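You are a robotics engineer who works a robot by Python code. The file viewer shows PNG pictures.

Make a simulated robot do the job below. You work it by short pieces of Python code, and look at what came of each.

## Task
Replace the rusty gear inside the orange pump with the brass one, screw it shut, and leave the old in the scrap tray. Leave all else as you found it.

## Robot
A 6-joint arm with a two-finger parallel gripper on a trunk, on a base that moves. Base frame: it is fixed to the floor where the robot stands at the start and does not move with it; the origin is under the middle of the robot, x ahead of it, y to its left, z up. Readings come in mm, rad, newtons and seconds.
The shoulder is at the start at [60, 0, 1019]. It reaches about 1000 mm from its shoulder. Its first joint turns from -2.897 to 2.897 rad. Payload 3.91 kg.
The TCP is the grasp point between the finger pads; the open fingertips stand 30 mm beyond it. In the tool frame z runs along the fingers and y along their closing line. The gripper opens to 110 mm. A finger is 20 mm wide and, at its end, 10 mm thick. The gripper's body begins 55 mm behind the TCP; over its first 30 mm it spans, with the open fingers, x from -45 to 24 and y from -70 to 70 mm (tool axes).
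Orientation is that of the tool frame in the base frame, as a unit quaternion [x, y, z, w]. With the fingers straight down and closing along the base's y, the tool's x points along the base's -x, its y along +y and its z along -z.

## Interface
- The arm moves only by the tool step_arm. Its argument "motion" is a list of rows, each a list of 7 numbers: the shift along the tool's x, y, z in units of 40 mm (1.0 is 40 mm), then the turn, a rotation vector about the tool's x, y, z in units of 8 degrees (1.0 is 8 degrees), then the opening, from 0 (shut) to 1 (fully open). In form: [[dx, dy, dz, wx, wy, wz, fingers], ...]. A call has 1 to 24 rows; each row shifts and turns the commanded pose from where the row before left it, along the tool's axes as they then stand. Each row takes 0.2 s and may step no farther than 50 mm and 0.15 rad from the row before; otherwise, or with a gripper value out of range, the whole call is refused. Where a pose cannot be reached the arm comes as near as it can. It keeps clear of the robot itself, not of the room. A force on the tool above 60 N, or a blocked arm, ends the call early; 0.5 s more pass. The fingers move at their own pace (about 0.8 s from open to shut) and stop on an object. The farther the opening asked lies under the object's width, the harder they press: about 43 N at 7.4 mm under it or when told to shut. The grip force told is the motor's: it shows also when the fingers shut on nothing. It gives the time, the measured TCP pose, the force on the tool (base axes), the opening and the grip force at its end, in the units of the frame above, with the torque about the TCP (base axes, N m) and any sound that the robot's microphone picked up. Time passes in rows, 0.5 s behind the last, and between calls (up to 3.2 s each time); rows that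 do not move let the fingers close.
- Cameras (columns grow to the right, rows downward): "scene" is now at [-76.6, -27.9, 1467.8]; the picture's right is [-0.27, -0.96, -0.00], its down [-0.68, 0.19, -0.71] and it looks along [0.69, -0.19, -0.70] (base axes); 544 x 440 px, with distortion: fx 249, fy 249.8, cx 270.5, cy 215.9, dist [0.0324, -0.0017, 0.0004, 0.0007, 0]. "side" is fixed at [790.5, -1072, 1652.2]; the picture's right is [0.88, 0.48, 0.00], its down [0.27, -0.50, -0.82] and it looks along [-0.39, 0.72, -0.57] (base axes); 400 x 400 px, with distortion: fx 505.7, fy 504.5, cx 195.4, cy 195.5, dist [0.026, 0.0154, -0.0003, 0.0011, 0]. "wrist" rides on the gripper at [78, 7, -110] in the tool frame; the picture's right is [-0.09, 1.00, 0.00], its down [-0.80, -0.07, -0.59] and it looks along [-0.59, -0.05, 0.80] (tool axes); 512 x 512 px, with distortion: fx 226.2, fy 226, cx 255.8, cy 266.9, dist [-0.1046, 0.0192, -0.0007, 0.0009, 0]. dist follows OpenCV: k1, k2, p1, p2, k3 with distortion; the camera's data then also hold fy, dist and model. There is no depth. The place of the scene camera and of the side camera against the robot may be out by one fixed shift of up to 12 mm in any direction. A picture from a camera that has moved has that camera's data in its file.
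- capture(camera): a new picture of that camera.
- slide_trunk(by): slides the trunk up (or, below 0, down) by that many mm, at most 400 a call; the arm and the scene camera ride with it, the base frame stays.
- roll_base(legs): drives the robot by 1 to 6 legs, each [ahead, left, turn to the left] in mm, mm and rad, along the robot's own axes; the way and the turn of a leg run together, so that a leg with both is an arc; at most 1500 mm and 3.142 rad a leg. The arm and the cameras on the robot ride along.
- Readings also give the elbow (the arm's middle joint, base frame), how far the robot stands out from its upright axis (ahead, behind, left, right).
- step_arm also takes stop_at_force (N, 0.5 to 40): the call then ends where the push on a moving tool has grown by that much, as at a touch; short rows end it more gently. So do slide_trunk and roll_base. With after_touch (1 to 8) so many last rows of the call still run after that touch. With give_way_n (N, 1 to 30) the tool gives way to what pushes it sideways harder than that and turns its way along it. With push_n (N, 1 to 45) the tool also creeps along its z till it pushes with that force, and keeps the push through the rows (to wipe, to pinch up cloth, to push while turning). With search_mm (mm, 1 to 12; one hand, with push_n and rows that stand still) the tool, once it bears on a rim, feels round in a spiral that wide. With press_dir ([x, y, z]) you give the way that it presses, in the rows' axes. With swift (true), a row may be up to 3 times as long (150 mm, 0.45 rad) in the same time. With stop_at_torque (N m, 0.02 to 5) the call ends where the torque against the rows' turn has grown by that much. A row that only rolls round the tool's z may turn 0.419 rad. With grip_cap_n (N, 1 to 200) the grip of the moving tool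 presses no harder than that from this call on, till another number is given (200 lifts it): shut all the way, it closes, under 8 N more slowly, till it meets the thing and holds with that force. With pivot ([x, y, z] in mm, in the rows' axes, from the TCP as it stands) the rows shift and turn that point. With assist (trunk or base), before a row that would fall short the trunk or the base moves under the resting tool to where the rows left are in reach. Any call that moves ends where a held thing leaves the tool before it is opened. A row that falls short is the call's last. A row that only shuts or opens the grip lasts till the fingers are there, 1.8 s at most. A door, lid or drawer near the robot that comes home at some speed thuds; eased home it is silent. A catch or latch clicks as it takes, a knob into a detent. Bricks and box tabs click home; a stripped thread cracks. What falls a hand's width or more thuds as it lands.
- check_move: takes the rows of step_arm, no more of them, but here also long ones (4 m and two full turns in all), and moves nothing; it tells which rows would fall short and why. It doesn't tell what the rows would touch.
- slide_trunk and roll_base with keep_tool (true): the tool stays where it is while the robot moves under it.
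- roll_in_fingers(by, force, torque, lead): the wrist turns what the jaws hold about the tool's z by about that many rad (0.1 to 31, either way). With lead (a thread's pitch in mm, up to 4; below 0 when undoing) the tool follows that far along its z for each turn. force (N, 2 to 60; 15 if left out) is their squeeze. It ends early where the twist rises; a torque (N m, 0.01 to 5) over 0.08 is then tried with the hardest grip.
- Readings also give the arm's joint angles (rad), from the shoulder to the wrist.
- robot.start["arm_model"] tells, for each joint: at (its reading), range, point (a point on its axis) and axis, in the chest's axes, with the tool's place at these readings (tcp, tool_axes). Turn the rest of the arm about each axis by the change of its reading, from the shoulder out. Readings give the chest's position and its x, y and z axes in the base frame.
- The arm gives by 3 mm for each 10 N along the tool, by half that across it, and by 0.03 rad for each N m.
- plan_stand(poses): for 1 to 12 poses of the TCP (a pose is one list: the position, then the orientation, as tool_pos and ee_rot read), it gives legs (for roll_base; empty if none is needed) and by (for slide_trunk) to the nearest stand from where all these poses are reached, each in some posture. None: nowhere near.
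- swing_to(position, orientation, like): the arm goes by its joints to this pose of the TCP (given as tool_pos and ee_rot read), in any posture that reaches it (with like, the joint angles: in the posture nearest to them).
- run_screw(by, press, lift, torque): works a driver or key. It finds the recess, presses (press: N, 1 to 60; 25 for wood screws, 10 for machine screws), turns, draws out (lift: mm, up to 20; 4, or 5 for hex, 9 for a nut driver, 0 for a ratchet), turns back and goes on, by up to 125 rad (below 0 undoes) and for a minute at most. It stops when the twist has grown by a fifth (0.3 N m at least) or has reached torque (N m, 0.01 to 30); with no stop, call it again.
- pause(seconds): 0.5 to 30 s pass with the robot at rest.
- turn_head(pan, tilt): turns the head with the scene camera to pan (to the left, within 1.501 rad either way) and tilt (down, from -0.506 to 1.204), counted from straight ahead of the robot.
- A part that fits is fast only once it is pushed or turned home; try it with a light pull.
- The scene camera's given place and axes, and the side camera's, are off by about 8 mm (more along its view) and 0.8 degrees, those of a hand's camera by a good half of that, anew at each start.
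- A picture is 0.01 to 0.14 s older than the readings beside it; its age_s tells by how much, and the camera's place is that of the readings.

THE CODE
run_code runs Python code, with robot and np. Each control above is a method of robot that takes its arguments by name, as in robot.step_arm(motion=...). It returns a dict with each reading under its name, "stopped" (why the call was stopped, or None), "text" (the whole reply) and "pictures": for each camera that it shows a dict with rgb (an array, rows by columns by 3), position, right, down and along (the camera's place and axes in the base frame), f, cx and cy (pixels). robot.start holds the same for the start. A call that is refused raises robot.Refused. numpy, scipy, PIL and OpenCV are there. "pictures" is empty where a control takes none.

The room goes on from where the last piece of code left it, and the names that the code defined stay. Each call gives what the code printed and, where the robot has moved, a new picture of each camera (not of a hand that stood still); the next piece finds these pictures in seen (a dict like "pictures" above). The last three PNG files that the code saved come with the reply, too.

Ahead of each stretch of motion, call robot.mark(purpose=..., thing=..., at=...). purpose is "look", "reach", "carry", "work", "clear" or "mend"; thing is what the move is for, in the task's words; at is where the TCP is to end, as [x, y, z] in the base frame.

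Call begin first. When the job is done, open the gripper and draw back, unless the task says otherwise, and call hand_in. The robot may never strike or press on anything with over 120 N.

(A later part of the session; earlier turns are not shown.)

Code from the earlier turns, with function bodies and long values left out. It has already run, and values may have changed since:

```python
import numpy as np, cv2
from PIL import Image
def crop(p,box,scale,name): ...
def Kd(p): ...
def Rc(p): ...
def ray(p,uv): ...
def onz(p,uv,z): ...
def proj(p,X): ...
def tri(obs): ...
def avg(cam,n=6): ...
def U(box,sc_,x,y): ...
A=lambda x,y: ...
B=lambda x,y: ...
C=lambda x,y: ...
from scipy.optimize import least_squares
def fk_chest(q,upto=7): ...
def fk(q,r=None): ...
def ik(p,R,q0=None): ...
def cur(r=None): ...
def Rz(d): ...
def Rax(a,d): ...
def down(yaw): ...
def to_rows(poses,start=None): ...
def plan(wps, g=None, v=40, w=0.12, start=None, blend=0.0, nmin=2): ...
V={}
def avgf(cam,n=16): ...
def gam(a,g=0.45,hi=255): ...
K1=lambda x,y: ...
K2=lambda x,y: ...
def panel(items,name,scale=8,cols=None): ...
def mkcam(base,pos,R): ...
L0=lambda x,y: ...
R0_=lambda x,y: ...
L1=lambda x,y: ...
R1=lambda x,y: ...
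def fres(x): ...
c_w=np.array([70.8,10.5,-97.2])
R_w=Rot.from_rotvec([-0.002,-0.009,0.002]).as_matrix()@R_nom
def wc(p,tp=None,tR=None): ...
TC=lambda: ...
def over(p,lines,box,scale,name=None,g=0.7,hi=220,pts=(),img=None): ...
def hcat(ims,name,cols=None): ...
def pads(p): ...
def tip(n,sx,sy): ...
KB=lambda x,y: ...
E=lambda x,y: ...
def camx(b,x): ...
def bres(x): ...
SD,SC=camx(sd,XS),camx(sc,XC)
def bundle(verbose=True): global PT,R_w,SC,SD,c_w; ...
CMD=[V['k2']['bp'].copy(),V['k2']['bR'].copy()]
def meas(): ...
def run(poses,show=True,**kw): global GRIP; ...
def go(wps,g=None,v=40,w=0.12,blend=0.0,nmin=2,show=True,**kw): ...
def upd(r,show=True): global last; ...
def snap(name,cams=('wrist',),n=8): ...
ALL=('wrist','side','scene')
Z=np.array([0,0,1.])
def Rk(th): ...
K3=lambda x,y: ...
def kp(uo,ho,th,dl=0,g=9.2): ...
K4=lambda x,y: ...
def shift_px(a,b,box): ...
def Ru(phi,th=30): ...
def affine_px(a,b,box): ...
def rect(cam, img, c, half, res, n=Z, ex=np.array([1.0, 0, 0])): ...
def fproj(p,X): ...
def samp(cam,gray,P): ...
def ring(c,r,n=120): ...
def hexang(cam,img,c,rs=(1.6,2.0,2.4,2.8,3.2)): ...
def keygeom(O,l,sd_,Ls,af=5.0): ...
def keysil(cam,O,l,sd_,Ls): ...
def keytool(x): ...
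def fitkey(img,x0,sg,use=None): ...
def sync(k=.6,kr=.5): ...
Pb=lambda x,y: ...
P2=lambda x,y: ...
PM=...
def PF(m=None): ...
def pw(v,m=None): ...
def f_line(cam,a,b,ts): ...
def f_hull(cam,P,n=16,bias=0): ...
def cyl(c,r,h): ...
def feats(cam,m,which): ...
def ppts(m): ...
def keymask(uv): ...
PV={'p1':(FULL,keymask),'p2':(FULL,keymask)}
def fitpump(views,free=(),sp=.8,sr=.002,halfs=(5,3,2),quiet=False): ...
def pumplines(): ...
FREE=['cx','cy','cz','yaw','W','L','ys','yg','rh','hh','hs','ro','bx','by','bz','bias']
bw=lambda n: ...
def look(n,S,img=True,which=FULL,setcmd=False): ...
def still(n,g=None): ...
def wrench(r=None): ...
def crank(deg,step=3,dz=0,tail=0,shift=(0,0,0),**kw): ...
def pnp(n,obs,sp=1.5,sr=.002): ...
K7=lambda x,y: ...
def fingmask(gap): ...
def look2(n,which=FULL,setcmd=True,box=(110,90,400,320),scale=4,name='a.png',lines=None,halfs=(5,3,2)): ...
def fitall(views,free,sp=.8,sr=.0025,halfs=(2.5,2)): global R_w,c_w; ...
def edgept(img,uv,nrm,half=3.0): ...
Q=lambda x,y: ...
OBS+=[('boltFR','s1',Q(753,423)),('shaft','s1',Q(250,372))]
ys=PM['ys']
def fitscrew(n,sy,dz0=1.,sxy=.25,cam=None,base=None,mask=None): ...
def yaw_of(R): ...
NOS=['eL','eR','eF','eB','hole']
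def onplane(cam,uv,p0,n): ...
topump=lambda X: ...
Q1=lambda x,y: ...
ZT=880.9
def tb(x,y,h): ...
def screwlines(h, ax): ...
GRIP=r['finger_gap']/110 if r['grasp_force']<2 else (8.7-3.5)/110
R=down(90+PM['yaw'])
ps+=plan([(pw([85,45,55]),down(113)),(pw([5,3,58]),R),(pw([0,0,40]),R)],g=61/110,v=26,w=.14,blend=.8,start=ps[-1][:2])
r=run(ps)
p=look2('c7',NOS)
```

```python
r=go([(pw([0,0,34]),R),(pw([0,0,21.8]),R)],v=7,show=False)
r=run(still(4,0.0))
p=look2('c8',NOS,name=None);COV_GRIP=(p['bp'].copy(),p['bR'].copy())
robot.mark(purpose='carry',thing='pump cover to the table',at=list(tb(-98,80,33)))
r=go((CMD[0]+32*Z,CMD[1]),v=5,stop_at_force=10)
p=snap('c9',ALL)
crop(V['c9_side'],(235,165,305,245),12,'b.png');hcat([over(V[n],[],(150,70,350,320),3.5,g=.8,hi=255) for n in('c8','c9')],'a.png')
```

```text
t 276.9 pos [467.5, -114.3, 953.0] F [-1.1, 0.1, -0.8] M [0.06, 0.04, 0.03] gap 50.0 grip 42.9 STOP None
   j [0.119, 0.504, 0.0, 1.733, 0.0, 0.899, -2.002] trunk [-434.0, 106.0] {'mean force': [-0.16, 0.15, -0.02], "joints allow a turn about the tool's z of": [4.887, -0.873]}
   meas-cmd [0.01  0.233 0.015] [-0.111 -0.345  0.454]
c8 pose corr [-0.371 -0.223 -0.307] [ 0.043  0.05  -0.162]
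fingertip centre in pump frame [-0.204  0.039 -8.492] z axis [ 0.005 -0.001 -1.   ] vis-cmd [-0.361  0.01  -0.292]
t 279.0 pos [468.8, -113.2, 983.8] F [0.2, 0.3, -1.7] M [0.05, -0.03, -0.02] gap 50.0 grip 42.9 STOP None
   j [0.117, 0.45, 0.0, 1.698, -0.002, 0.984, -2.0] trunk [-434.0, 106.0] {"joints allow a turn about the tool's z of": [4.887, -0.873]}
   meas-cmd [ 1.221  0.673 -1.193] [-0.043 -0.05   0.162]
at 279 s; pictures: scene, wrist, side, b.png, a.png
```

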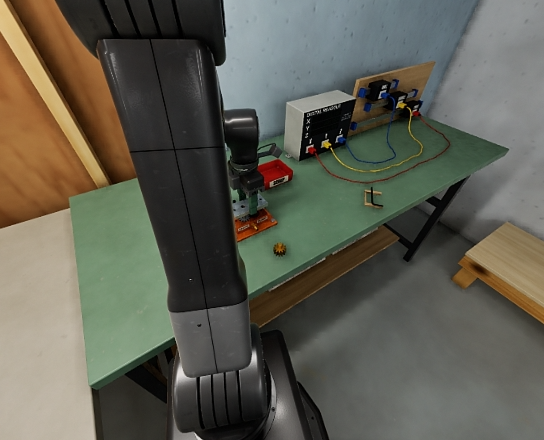

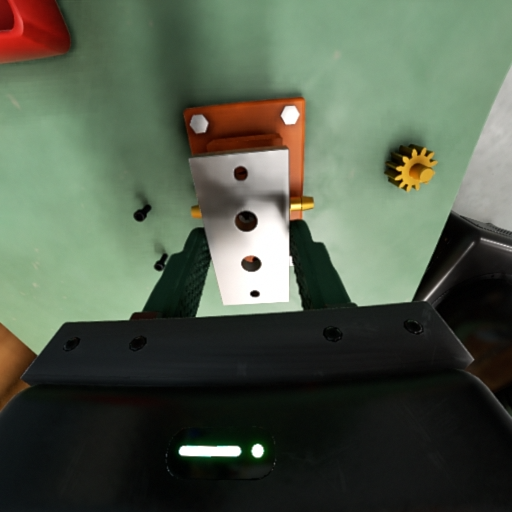

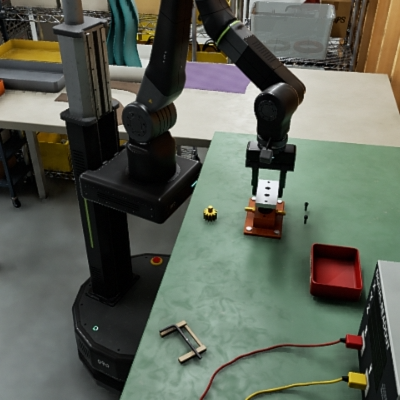

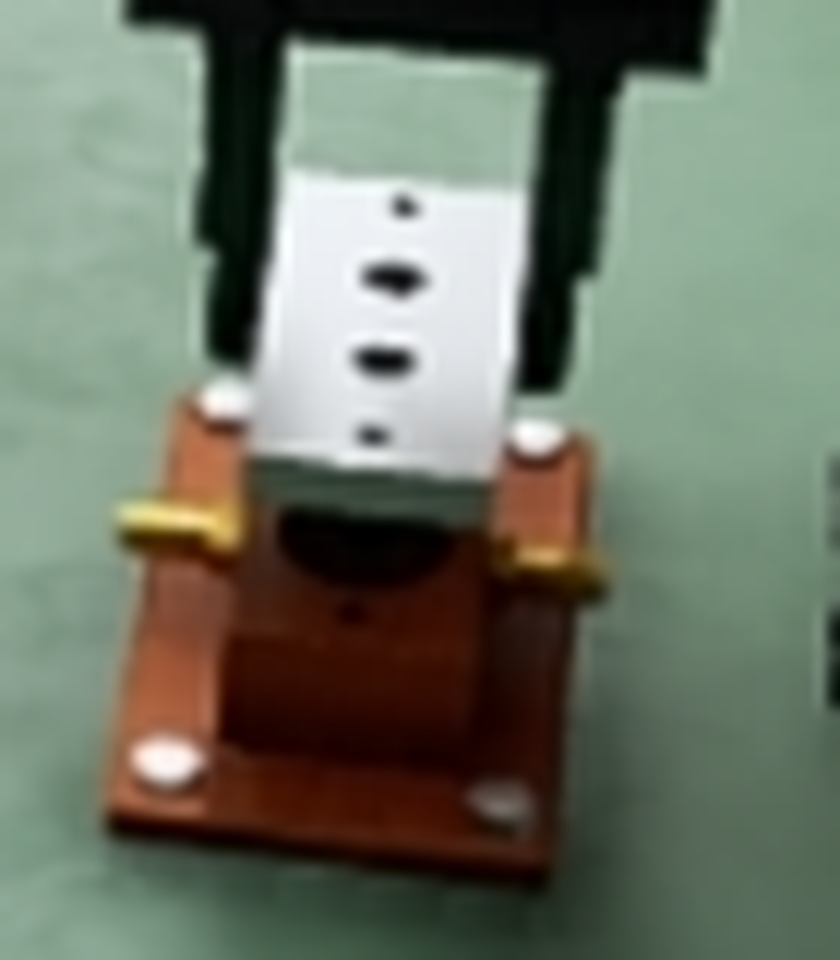

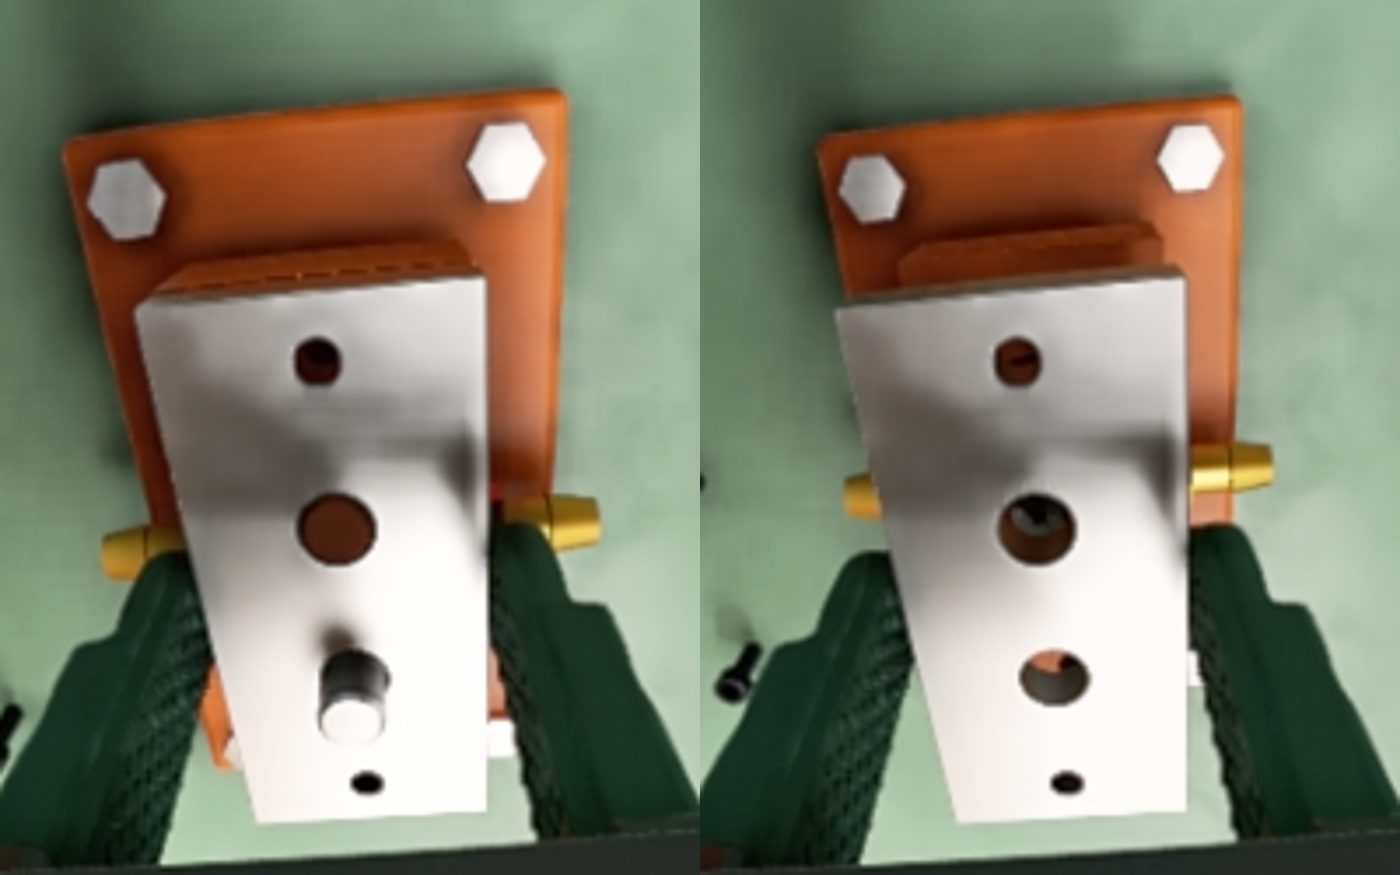

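```python
r=go([(pw([-6,5,61]),R),(pw([-90,74,55]),R),(tb(-98,80,70),R),(tb(-98,80,38),R)],v=24,blend=.8,show=False)
r=go((tb(-98,80,30),R),v=1.8,stop_at_force=4)
p=snap('d1');COV_LAY=(CMD[0].copy(),CMD[1].copy())
robot.mark(purpose='clear',thing='pump cover',at=list(tb(-98,80,70)))
r=run(still(2,60/110),show=False)
p=snap('d2')
robot.mark(purpose='reach',thing='rusty gear',at=list(pw([0,-PM['yg'],21])))
yg=PM['yg']
ps=[(CMD[0]+h*Z,CMD[1],GRIP) for h in(6,22)]
ps+=plan([(pw([-85,62,50]),R),(pw([-4,-yg+2,58]),R),(pw([0,-yg,46]),R)],g=24/110,v=26,blend=.8,start=ps[-1][:2])
r=run(ps)
p=snap('g1',ALL,n=16)
over(wc(p),[],(150,80,350,310),5,'a.png',g=.7,hi=255);crop(V['g1_side'],(185,165,325,245),7,'b.png')
```

```text
t 283.2 pos [350.7, -67.4, 913.7] F [0.0, 0.0, -1.2] M [-0.02, 0.01, -0.01] gap 50.0 grip 43.3 STOP stopped in row 6: the force on the tool changed by as much as was asked; the commanded pose now lies on the row's line, as far along as the tool got
   j [0.005, 0.386, 0.0, 2.114, 0.0, 0.644, -1.881] trunk [-434.0, 106.0] {"joints allow a turn about the tool's z of": [4.887, -1.047], 'stopped in row 6': "the force on the tool changed by as much as was asked; the commanded pose now lies on the row's line, as far along as the tool got"}
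   meas [350.49  -66.562 913.459]
t 286.5 pos [473.5, -129.7, 976.1] F [-0.4, -0.1, 0.0] M [-0.01, -0.03, -0.03] gap 23.7 grip 0.1 STOP None
   j [0.152, 0.487, 0.0, 1.674, 0.0, 0.984, -2.028] trunk [-434.0, 106.0] {"joints allow a turn about the tool's z of": [5.061, -0.873]}
   meas-cmd [ 1.302 -0.908 -2.295] [ 0.135  0.185 -0.119]
at 286 s; pictures: scene, wrist, side, a.png, b.png
```

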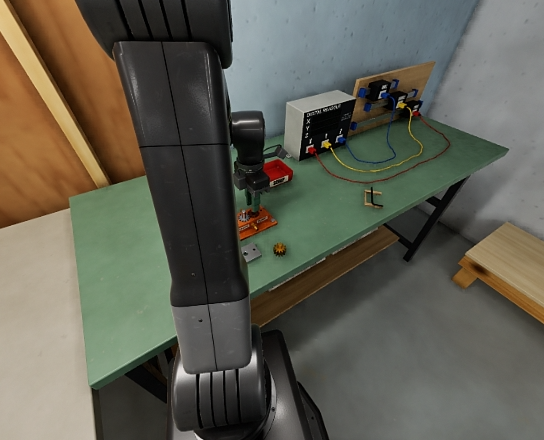

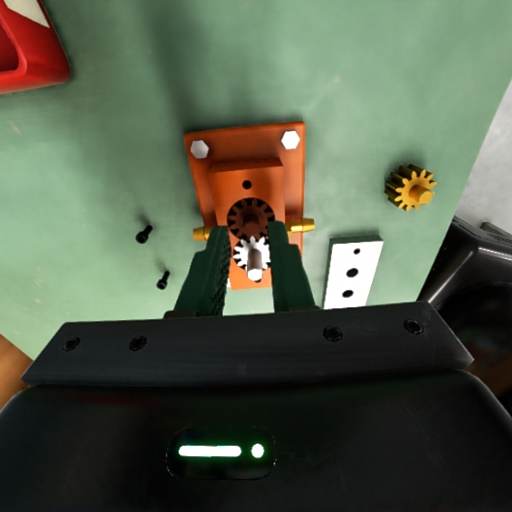

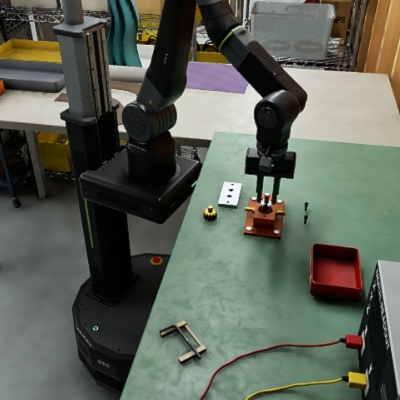

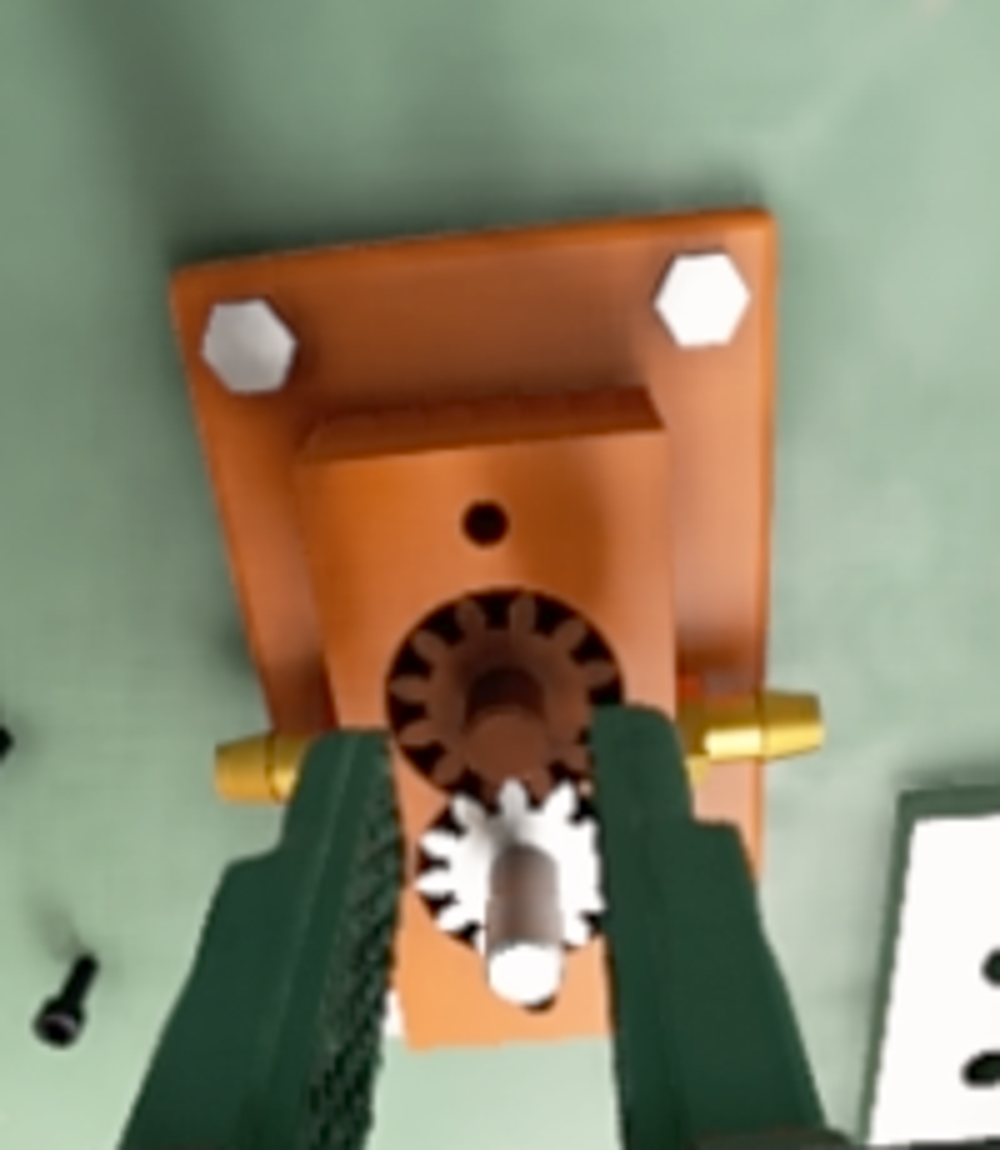

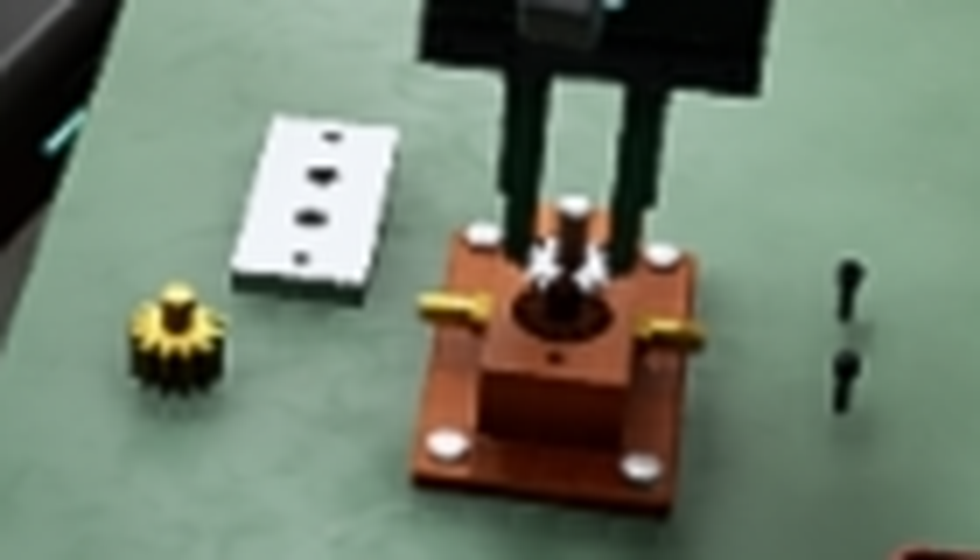

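```python
PM.update(br=7.0,ba=0.0,rc=18.2,zb=-11.0,rt=3.0)
_feats0=feats
def feats(cam,m,which):
    out=_feats0(cam,m,which);q=lambda *v:pw(v,m)
    for k in which:
        if k[0]=='b':
            c=np.array([m['bx']*(1 if k[2]=='R' else -1),m['by']*(1 if k[1]=='B' else -1),m['bz']]);a=np.radians(np.arange(7)*60+m['ba']);P=pw(c+m['br']*np.c_[np.cos(a),np.sin(a),0*a],m)
            uv=fproj(cam,P);d=uv[1:]-uv[:-1];n=np.c_[-d[:,1],d[:,0]]/np.linalg.norm(d,axis=1)[:,None]
            out[k]=(np.r_[uv[:-1]+.35*d,uv[:-1]+.65*d],np.r_[n,n])
        if k=='th1': out[k]=f_hull(cam,ring(q(0,-m['ys'],m['zb']),m['rt'],72)[0],12,m['bias'])
        if k=='ch1':
            a=np.radians(np.linspace(-220,40,20));c=q(0,-m['yg'],m['zb']);P=pw(np.array([0,-m['yg'],m['zb']])+m['rc']*np.c_[np.cos(a),np.sin(a),0*a],m)
            uv=fproj(cam,P);t=fproj(cam,P+np.cross(Z,P-c)*.01)-uv;t/=np.linalg.norm(t,axis=1)[:,None];out[k]=(uv,np.c_[-t[:,1],t[:,0]])
    return out
def visbolts(n,cover=True):
    p=V[n];c=topump(wc(p)['position']);out=[]
    for k in('bFL','bFR','bBL','bBR'):
        b=np.array([PM['bx']*(1 if k[2]=='R' else -1),PM['by']*(1 if k[1]=='B' else -1),PM['bz']]);ok=True
        for z in np.linspace(-35,0 if cover else -11,8):
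            x=b+(c-b)*(z-b[2])/(c[2]-b[2])
            if abs(x[0])<PM['W']+7 and abs(x[1])<PM['L']+7: ok=False
        if ok: out.append(k)
    return out
VS=['p1','p2','p8','q1','q4','s1','s2','s3','t1','t3','t4','c1','c2']
for n in VS: PV[n]=([k for k in PV[n][0] if k[0]!='b']+visbolts(n),PV[n][1])
OBS=[o for o in OBS if not(o[0].startswith('bolt') and o[1] in VS)]
fitpump(VS,['br','ba'],quiet=True,halfs=(3,2))
PM['ys']=41.75
fitall(VS,[k for k in FREE if k!='ys']+['br','ba'],halfs=(2,2))
o_,R_=PF();p=V['s2'];print('touch check',topump(p['bp']+30*p['bR'][:,2]))
```

```text
p1 pose corr [ 0.123  0.08  -0.251] [0.252 0.029 0.213]
p2 pose corr [-0.568 -0.106 -0.803] [-0.152  0.248 -0.058]
p8 pose corr [-0.932 -0.435 -0.621] [ 0.083 -0.203  0.045]
q1 pose corr [ 0.439 -0.248  0.186] [-0.416  0.188  0.143]
q4 pose corr [-0.052  0.363  0.803] [ 0.114 -0.203  0.035]
s1 pose corr [ 0.521  0.323 -0.381] [-0.115  0.024  0.045]
s2 pose corr [ 0.249 -0.625  0.092] [-0.054  0.023 -0.087]
s3 pose corr [ 0.666  0.677 -1.272] [-0.032  0.035  0.013]
t1 pose corr [-0.536 -0.035 -0.565] [-0.014  0.105  0.243]
t3 pose corr [-0.371  0.311 -1.219] [-0.065 -0.09  -0.023]
t4 pose corr [ 0.566 -0.176 -0.45 ] [-0.209  0.316  0.054]
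c1 pose corr [-0.629 -0.048 -0.186] [-0.04   0.061  0.124]
c2 pose corr [-0.187 -0.137  0.365] [0.236 0.155 0.011]
[ 70.555  10.315 -97.887] [-0.003 -0.005  0.001  0.753  9.666] {'cx': 468.36, 'cy': -114.24, 'cz': 932.08, 'yaw': 17.55, 'W': 24.77, 'L': 51.52, 'yg': 14.93, 'rh': 4.89, 'hh': 6.5, 'hs': 13.52, 'ro': 6.81, 'bx': 32.84, 'by': 63.62, 'bz': -36.85, 'bias': -0.44, 'br': 6.8, 'ba': 0.31}
p1 pose corr [0.093 0.308 0.164] [0.033 0.017 0.106]
p2 pose corr [-0.711 -0.006 -0.389] [-0.22   0.062 -0.151]
p8 pose corr [-0.779 -0.353 -0.596] [ 0.13  -0.109 -0.011]
q1 pose corr [ 0.475 -0.537  0.459] [-0.133  0.26   0.137]
q4 pose corr [0.291 0.304 0.892] [ 0.075 -0.007 -0.026]
s1 pose corr [ 0.48   0.286 -0.068] [-0.063 -0.031 -0.016]
s2 pose corr [ 0.267 -0.653  0.383] [ 0.009 -0.016 -0.143]
s3 pose corr [ 0.758  0.548 -0.673] [ 0.041 -0.047 -0.025]
t1 pose corr [-0.49  -0.016 -0.111] [-0.13   0.113  0.162]
t3 pose corr [-0.231  0.327 -0.744] [-0.081  0.043 -0.072]
t4 pose corr [ 0.442 -0.203 -0.084] [-0.06   0.072 -0.002]
c1 pose corr [-0.56   0.033  0.137] [-0.087  0.018  0.096]
c2 pose corr [-0.129 -0.094  0.647] [ 0.16   0.086 -0.035]
touch check [ -1.297 -42.099   0.534]
at 286 s; pictures: none, as the robot has not moved
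```

```python
ys,yg=PM['ys'],PM['yg']
OPEN=['bFL','bFR','th1','ch1']
PV['g1']=(OPEN,fingmask(23.7));fitpump(['g1'],['rc','rt'],sp=1.0)
p=V['g1'];print(topump(p['bp']+30*p['bR'][:,2]))
def teeth(cam,img,c,rs=(14,15,16),mask=None,sector=None,chan=None,nt=(11,12,13)):
    g=np.asarray(img,float);g=g.mean(2) if chan is None else g[...,chan];g=np.log(g+10);out=None
    for N in nt:
        h=0
        for r_ in rs:
            P,t=ring(c,r_,720);v=samp(cam,g,P);ok=np.ones(720,bool) if mask is None else mask(fproj(cam,P))
            if sector: ok&=np.abs((np.degrees(t)-sector[0]+180)%360-180)<sector[1]
            from scipy.ndimage import uniform_filter1d
            v=v-uniform_filter1d(v,int(720/N),mode='wrap');h+=(v*ok*np.exp(1j*N*t)).sum()/ok.sum()/len(rs)
        print('  N',N,'amp',round(abs(h),3),'tooth at',round(np.degrees(np.angle(h))/N%(360/N),1))
        if N==12: out=np.degrees(np.angle(h))/N%30
    return out
cam=bw('g1')
print('rust');teeth(cam,p['rgb'],pw([0,-yg,-11.5]),mask=PV['g1'][1],sector=(-72,110))
print('steel');teeth(cam,p['rgb'],pw([0,yg,-11.5]),mask=PV['g1'][1],sector=(-40,70))
GB=np.array([346.5,-174.5,903.])
for n in('s3','s6','c1','g1'): print(n);teeth(bw(n),V[n]['rgb'],GB,chan=0,nt=(12,))
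hcat([Image.fromarray(gam(rect(bw(n),V[n]['rgb'],c,hh_,500/2/hh_,ex=R_[:,0]),.6,255)) for n,c,hh_ in(('g1',pw([0,0,-11.5]),38),('s6',GB,25),('s3',GB,25),('c1',GB,25))],'a.png',2)
```

```text
{'rc': 17.86, 'rt': 3.33}
{('g1', 'bFL'): 0.18, ('g1', 'bFR'): 0.3, ('g1', 'th1'): 0.13, ('g1', 'ch1'): 0.1}
g1 pose corr [-0.138  0.396  0.272] [-0.096  0.041 -0.003]
[  0.799 -15.664  13.715]
rust
  N 11 amp 0.246 tooth at 8.4
  N 12 amp 0.382 tooth at 1.9
  N 13 amp 0.259 tooth at 24.0
steel
  N 11 amp 0.51 tooth at 26.1
  N 12 amp 0.547 tooth at 19.4
  N 13 amp 0.418 tooth at 14.0
s3
  N 12 amp 0.038 tooth at 10.0
s6
  N 12 amp 0.092 tooth at 10.7
c1
  N 12 amp 0.036 tooth at 21.8
g1
  N 12 amp 0.017 tooth at 19.1
at 286 s; pictures: a.png
```

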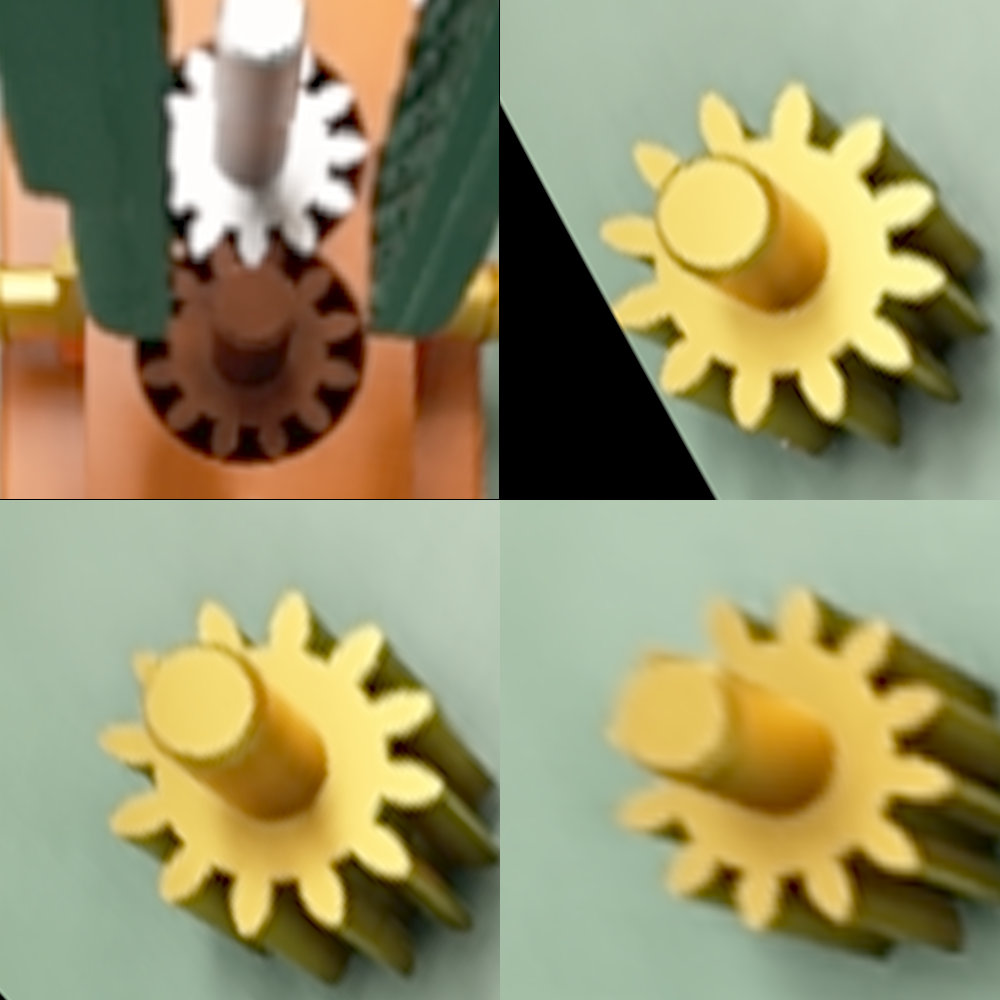

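```python
def gearline(c,a0,R=np.eye(3)):
    P=[]
    for k in range(12):
        for r_,da in((11.9,-7.5),(14.1,-7.7),(15,-6.9),(17.4,-2),(17.4,2),(15,6.9),(14.1,7.7),(11.9,7.5)):
            a=np.radians(a0+30*k+da);P.append([r_*np.cos(a),r_*np.sin(a),0])
    return c+np.array(P+P[:1])@R.T
def openlines(): return [ring(pw([0,-yg,-11]),PM['rc'],80)[0],ring(pw([0,-ys,-11]),3,40)[0],ring(pw([0,yg,PM['hs']]),6,40)[0],gearline(pw([0,yg,-11.3]),PM['yaw'])]
CMD[:]=[p['bp'].copy(),p['bR'].copy()];R=down(90+PM['yaw'])
r=go([(pw([0,-yg,35]),R),(pw([0,-yg,20.6]),R)],v=7,show=False)
p=look2('g2',OPEN,name=None)
r=run([(pw([0,-yg,20.6]),R,0.)]*4)
p=look2('g3',OPEN,name=None);GEAR_SEAT=(p['bp'].copy(),p['bR'].copy())
robot.mark(purpose='carry',thing='rusty gear to the scrap tray',at=[672,-240,940])
r=go((CMD[0]+30*Z,CMD[1]),v=5,stop_at_force=12)
p=look2('g4',['bFL','bFR'],box=(150,80,350,310),lines=openlines());snap('g4',('side',));crop(V['g4_side'],(235,165,375,305),7,'b.png')
```

```text
g2 pose corr [-0.745  0.199  0.62 ] [-0.118  0.062  0.008]
fingertip centre in pump frame [ -0.72  -14.205  -8.86 ] z axis [ 0.003  0.    -1.   ] vis-cmd [-0.992  0.476  0.54 ]
t 288.8 pos [474.5, -129.1, 952.0] F [-1.5, 0.7, 1.2] M [0.06, 0.02, -0.01] gap 10.9 grip 42.7 STOP None
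   j [0.152, 0.522, 0.0, 1.703, 0.0, 0.913, -2.026] trunk [-434.0, 106.0] {'mean force': [-0.84, 0.29, 1.08], "joints allow a turn about the tool's z of": [4.887, -0.873]}
   meas-cmd [ 0.648  0.109 -0.334] [-0.068 -0.092  0.019]
g3 pose corr [-0.343  0.076  0.835] [-0.128  0.034  0.005]
fingertip centre in pump frame [  0.345 -14.955  -8.898] z axis [ 0.001 -0.003 -1.   ] vis-cmd [0.306 0.185 0.501]
t 290.9 pos [472.6, -129.4, 983.2] F [0.1, -0.7, -1.8] M [-0.04, -0.01, -0.03] gap 10.9 grip 43.4 STOP None
   j [0.152, 0.473, 0.0, 1.669, 0.002, 0.997, -2.03] trunk [-434.0, 106.0] {"joints allow a turn about the tool's z of": [4.887, -0.873]}
   meas-cmd [ 0.608 -0.437 -0.483] [ 0.22  -0.102 -0.004]
g4 pose corr [-0.244 -0.005 -0.294] [-0.004  0.022 -0.051]
fingertip centre in pump frame [  0.632 -15.391  20.325] z axis [ 0.002  0.    -1.   ] vis-cmd [ 0.364 -0.442 -0.777]
at 291 s; pictures: scene, wrist, side, a.png, b.png
```

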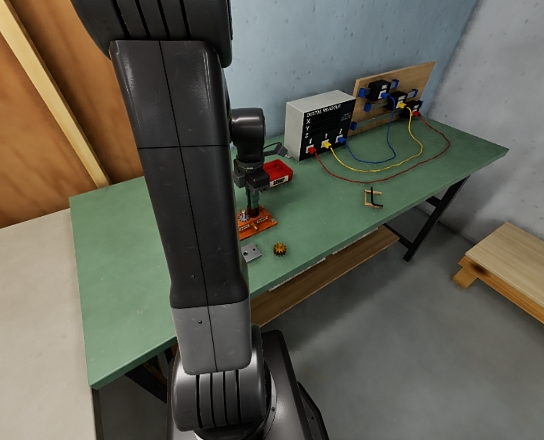

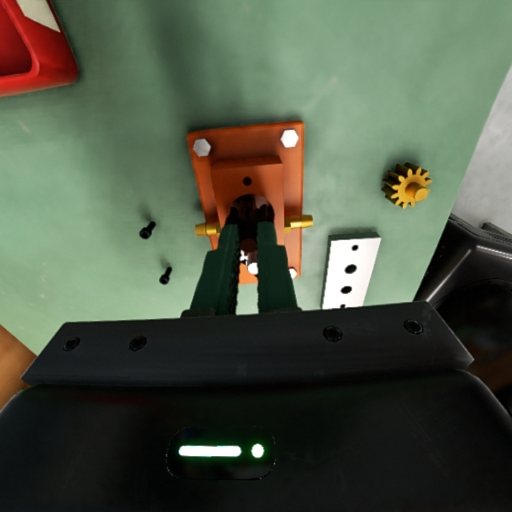

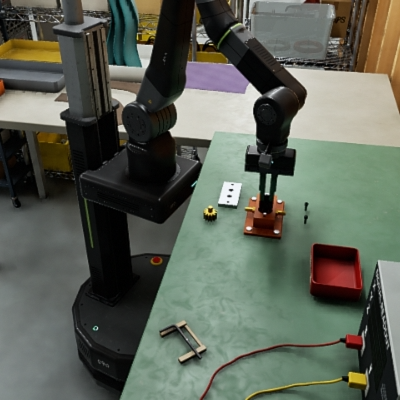

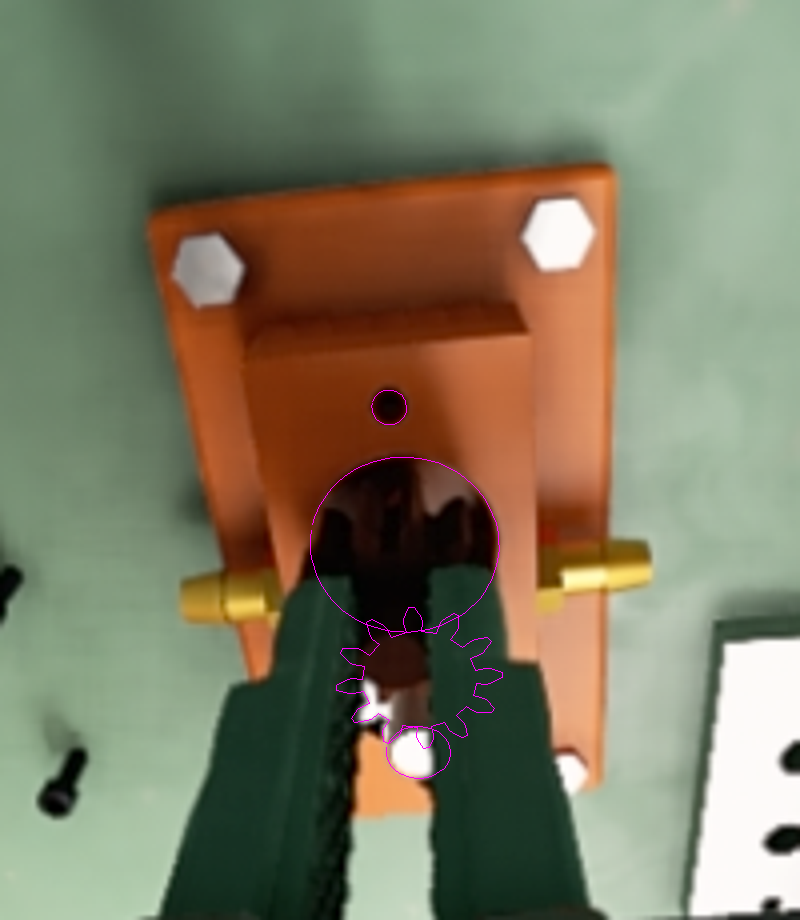

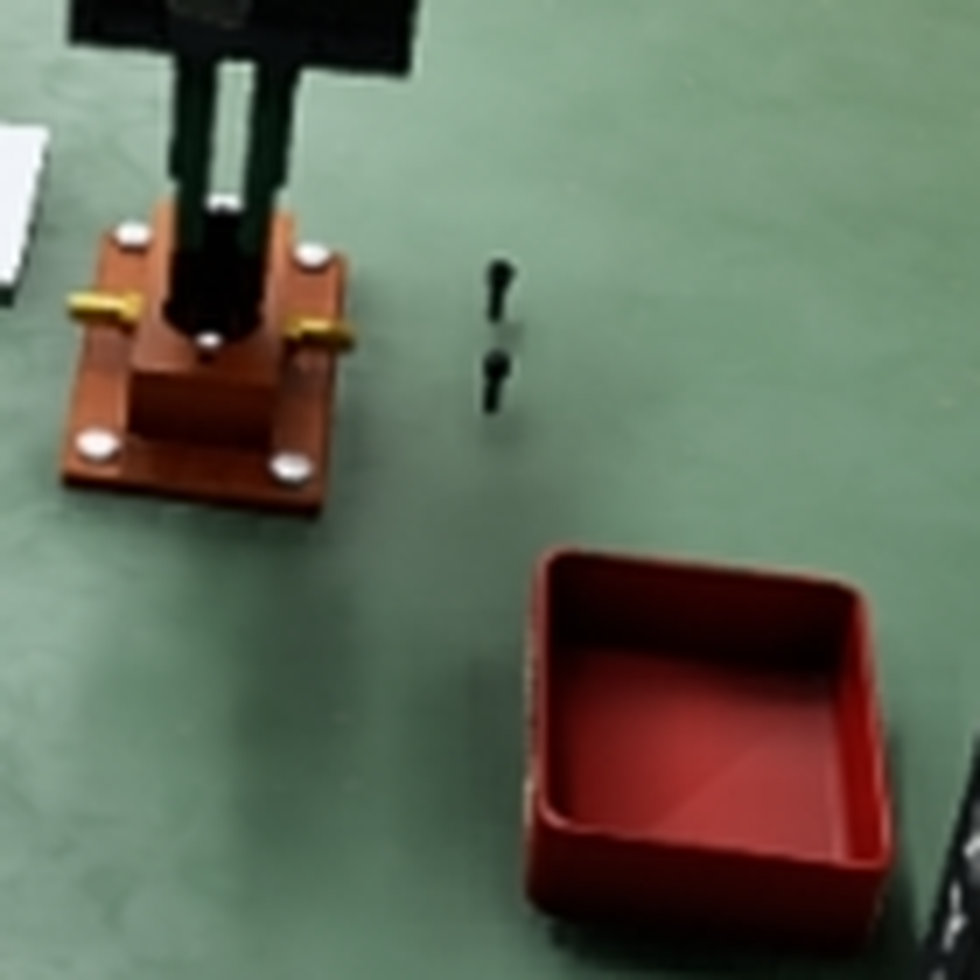

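```python
T_=lambda x,y:U((235,165),7,x,y)
crop(V['t1_scene'] if 't1_scene' in V else V['q4_scene'] if 'q4_scene' in V else V['p1_scene'],(240,80,380,200),7,'a.png')
crop(V['k2_scene'],(240,80,380,200),7,'b.png')
print('box top corner',tri([(SD,(378,260)),(SC,(304,112))]))
print('box foot',onz(SC,(300,160),ZT),onz(SD,(360,355),ZT))
for h in(40,50):
    cs=np.array([onz(SD,T_(*uv),ZT+h) for uv in((542,548),(862,583),(890,868),(538,820))]);print(cs,cs.mean(0),topump(cs.mean(0)))
print(tri([(SD,T_(547,553)),(bw('s2'),(436,171))]),tri([(SD,T_(547,553)),(bw('g4'),(34,71))]))
```

```text
box top corner (array([ 763.787, -382.275, 1080.301]), [0.83, 0.83])
box foot [ 771.105 -389.106  880.9  ] [ 778.625 -414.902  880.9  ]
[[ 613.761 -197.317  920.9  ]
 [ 706.883 -165.855  920.9  ]
 [ 744.224 -286.917  920.9  ]
 [ 650.585 -316.286  920.9  ]] [ 678.863 -241.594  920.9  ] [ 162.312 -184.895  -11.175]
[[ 616.296 -209.445  930.9  ]
 [ 708.144 -178.414  930.9  ]
 [ 744.974 -297.82   930.9  ]
 [ 652.617 -326.786  930.9  ]] [ 680.508 -253.116  930.9  ] [ 160.406 -196.377   -1.175]
(array([ 610.303, -188.709,  910.346]), [3.62, 3.62]) (array([ 616.183, -195.   ,  919.108]), [1.46, 1.46])
at 291 s; pictures: a.png, b.png
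```

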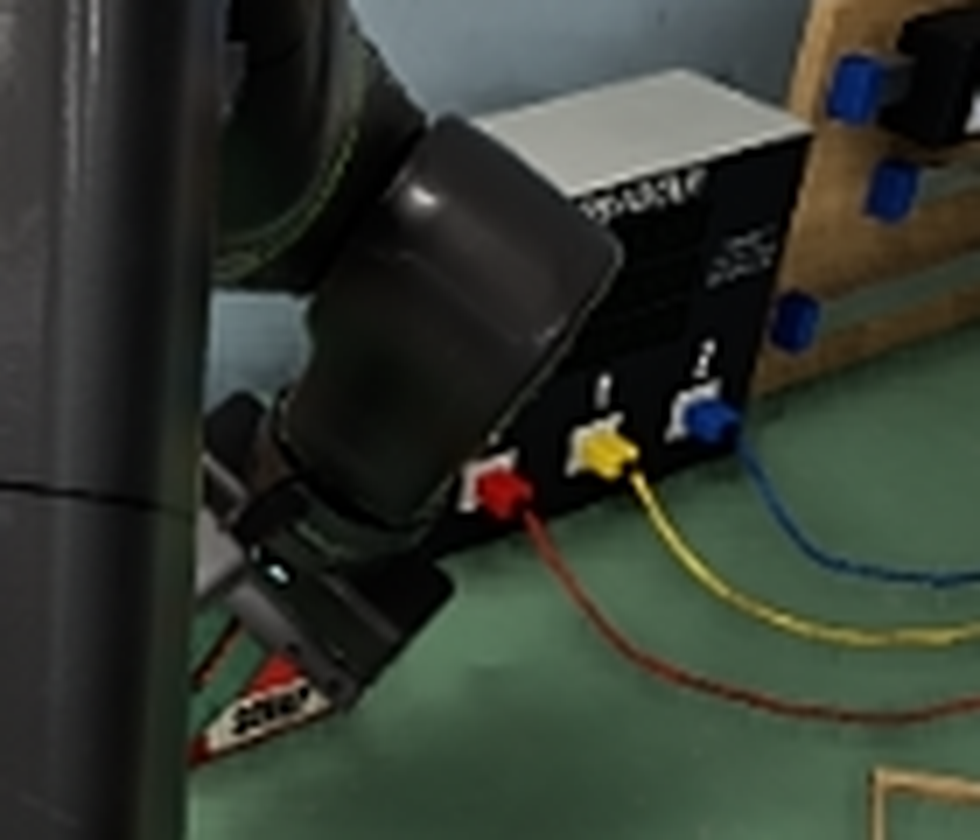

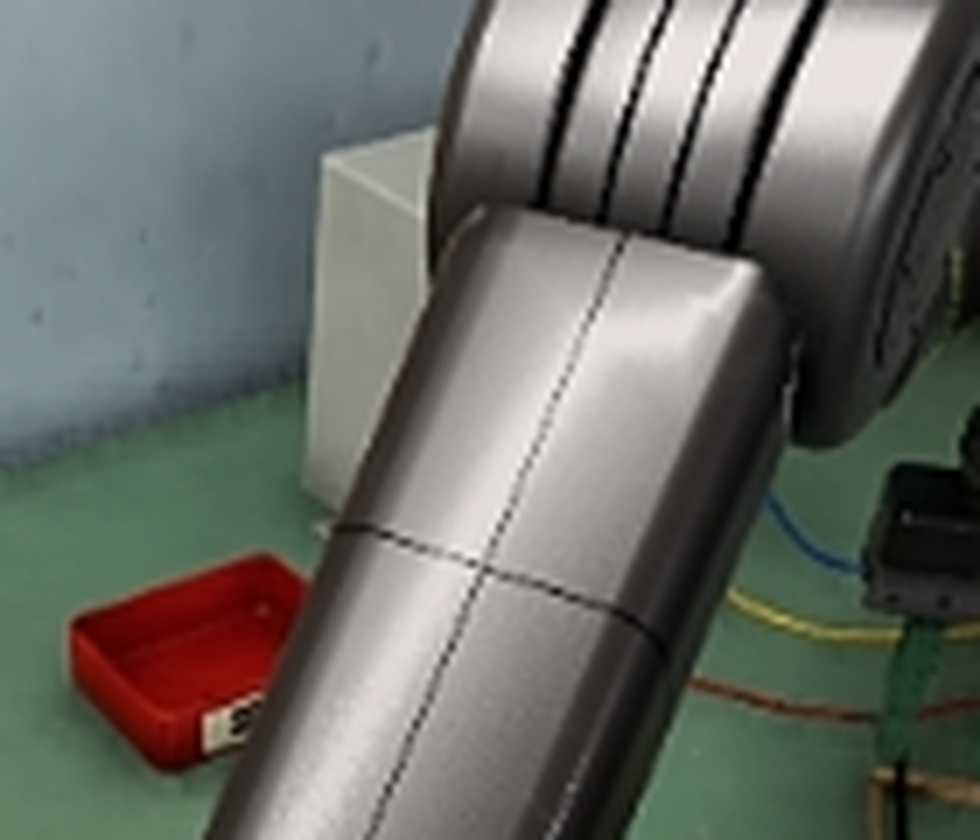

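```python
R=down(86);TR=np.array([675,-233,0.])
r=go([(CMD[0]+[2,-2,18],CMD[1]),(TR+[-15,8,1008],R),(TR+[0,0,985],R),(TR+[0,0,947],R)],v=30,blend=.8)
p=snap('r1',ALL)
r=go((TR+[0,0,930],R),v=2.5,stop_at_force=4)
p=snap('r2',ALL)
```

```text
t 293.5 pos [674.1, -232.9, 947.9] F [0.7, -0.2, -1.2] M [0.0, 0.0, 0.03] gap 10.9 grip 43.6 STOP None
   j [0.265, 0.958, 0.0, 0.913, 0.0, 1.269, -1.763] trunk [-434.0, 106.0] {"joints allow a turn about the tool's z of": [4.712, -1.222]}
   meas-cmd [-0.261 -0.45   0.6  ] [0.    0.    0.028]
t 295.3 pos [674.5, -233.9, 936.9] F [0.8, 0.8, -0.4] M [-0.02, -0.06, 0.02] gap 10.9 grip 43.4 STOP stopped in row 7: the force on the tool changed by as much as was asked; the commanded pose now lies on the row's line, as far along as the tool got
   j [0.265, 0.969, 0.0, 0.922, 0.0, 1.248, -1.765] trunk [-434.0, 106.0] {"joints allow a turn about the tool's z of": [4.712, -1.222], 'stopped in row 7': "the force on the tool changed by as much as was asked; the commanded pose now lies on the row's line, as far along as the tool got"}
   meas [ 675.095 -234.055  937.715]
at 295 s; pictures: scene, wrist, side
```

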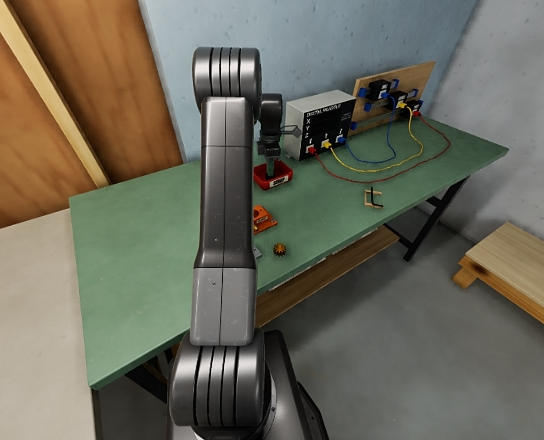

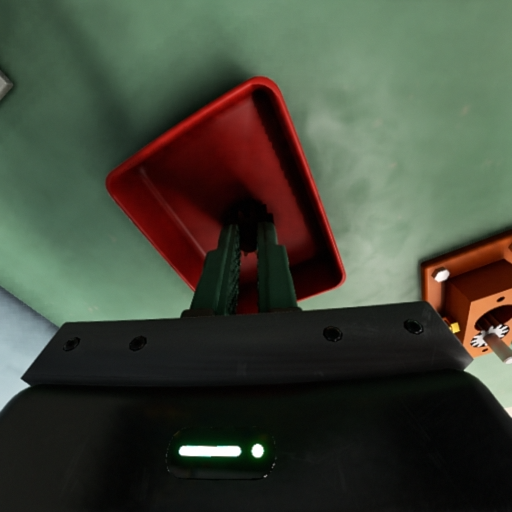

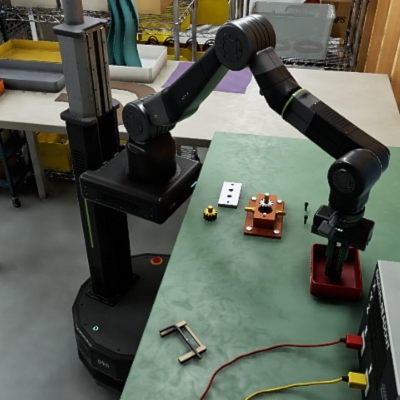

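```python
def gearfeat(cam,c,a0,R=np.eye(3)):
    P=gearline(c,a0,R);uv=fproj(cam,P);d=uv[1:]-uv[:-1];n=np.c_[-d[:,1],d[:,0]]/np.linalg.norm(d,axis=1)[:,None];i=np.array([k for k in range(96) if k%8 in(2,3,4,7)])
    return (uv[:-1]+.5*d)[i],n[i]
def fitgear(views,c0,a0,sz=2,masks=None,cams=None,halfs=(2,1.5,1.2)):
    x=np.r_[c0,a0,0];x0=x.copy();cams=cams or {v:bw(v) for v in views}
    for half in halfs:
        ob={}
        for v in views:
            uv,N=gearfeat(cams[v],x[:3],x[3]);e=[edgept(V[v]['rgb'],u,n,half) for u,n in zip(uv,N)]
            ok=(masks[v] if masks else fingmask(V[v]['gap']))(uv)&(uv[:,1]>3)
            ob[v]=(np.array([a for a,_ in e]),np.array([min(1,g/30)*(g>8) for _,g in e])*ok)
        def rf(x):
            r=[]
            for v in views:
                uv,N=gearfeat(cams[v],x[:3],x[3]);r.append((((ob[v][0]-uv)*N).sum(1)-x[4])*ob[v][1])
            return np.concatenate(r)
        o=least_squares(lambda x:np.r_[rf(x)/.3,(x[2]-x0[2])/sz,x[4]/.3],x,loss='cauchy');x=o.x
    print('gear',x,'rms',np.sqrt(np.mean(rf(x)**2)).round(2));return x
xg=fitgear(['s3','s6','c1','g1','s2','s4'],[349.3,-174.4,903],40)
robot.mark(purpose='clear',thing='rusty gear',at=list(TR+[0,0,985]))
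r=run(still(2,24/110),show=False)
YAWP=90+PM['yaw']+(xg[3]-(PM['yaw']+15))-30;print(YAWP)
R=down(YAWP);GB=xg[:3].copy()
robot.mark(purpose='reach',thing='brass gear',at=list(GB+32*Z))
r=go([(CMD[0]+50*Z,CMD[1]),(np.array([600,-225,1000.]),R),(GB+[15,-4,85],R),(GB+52*Z,R)],v=36,blend=.8)
p=snap('b1',ALL,n=12);PV['b1']=(['bFL','bFR','th1','ch1'],fingmask(24));fitpump(['b1'],sp=1,quiet=True)
xg1=fitgear(['b1'],GB,xg[3],sz=.01,halfs=(3,2,1.5,1.2))
over(bw('b1'),[gearline(xg1[:3],xg1[3])],(200,170,300,270),10,'a.png')
```

```text
gear [ 347.557 -174.394  900.558   39.295    0.055] rms 0.13
84.29514635802991
t 299.9 pos [347.8, -173.6, 953.1] F [-0.1, -0.1, -0.3] M [0.0, -0.02, 0.0] gap 24.0 grip 0.0 STOP None
   j [0.349, 0.349, 0.0, 1.967, 0.0, 0.831, -1.82] trunk [-434.0, 106.0] {"joints allow a turn about the tool's z of": [4.712, -1.047]}
   meas-cmd [1.268 0.393 1.561] [ 0.016  0.324 -0.048]
b1 pose corr [-0.937  0.973  1.778] [ 0.087  0.208 -0.057]
gear [ 347.557 -174.394  900.558   39.295    0.   ] rms 0.0
at 300 s; pictures: scene, wrist, side, a.png
```

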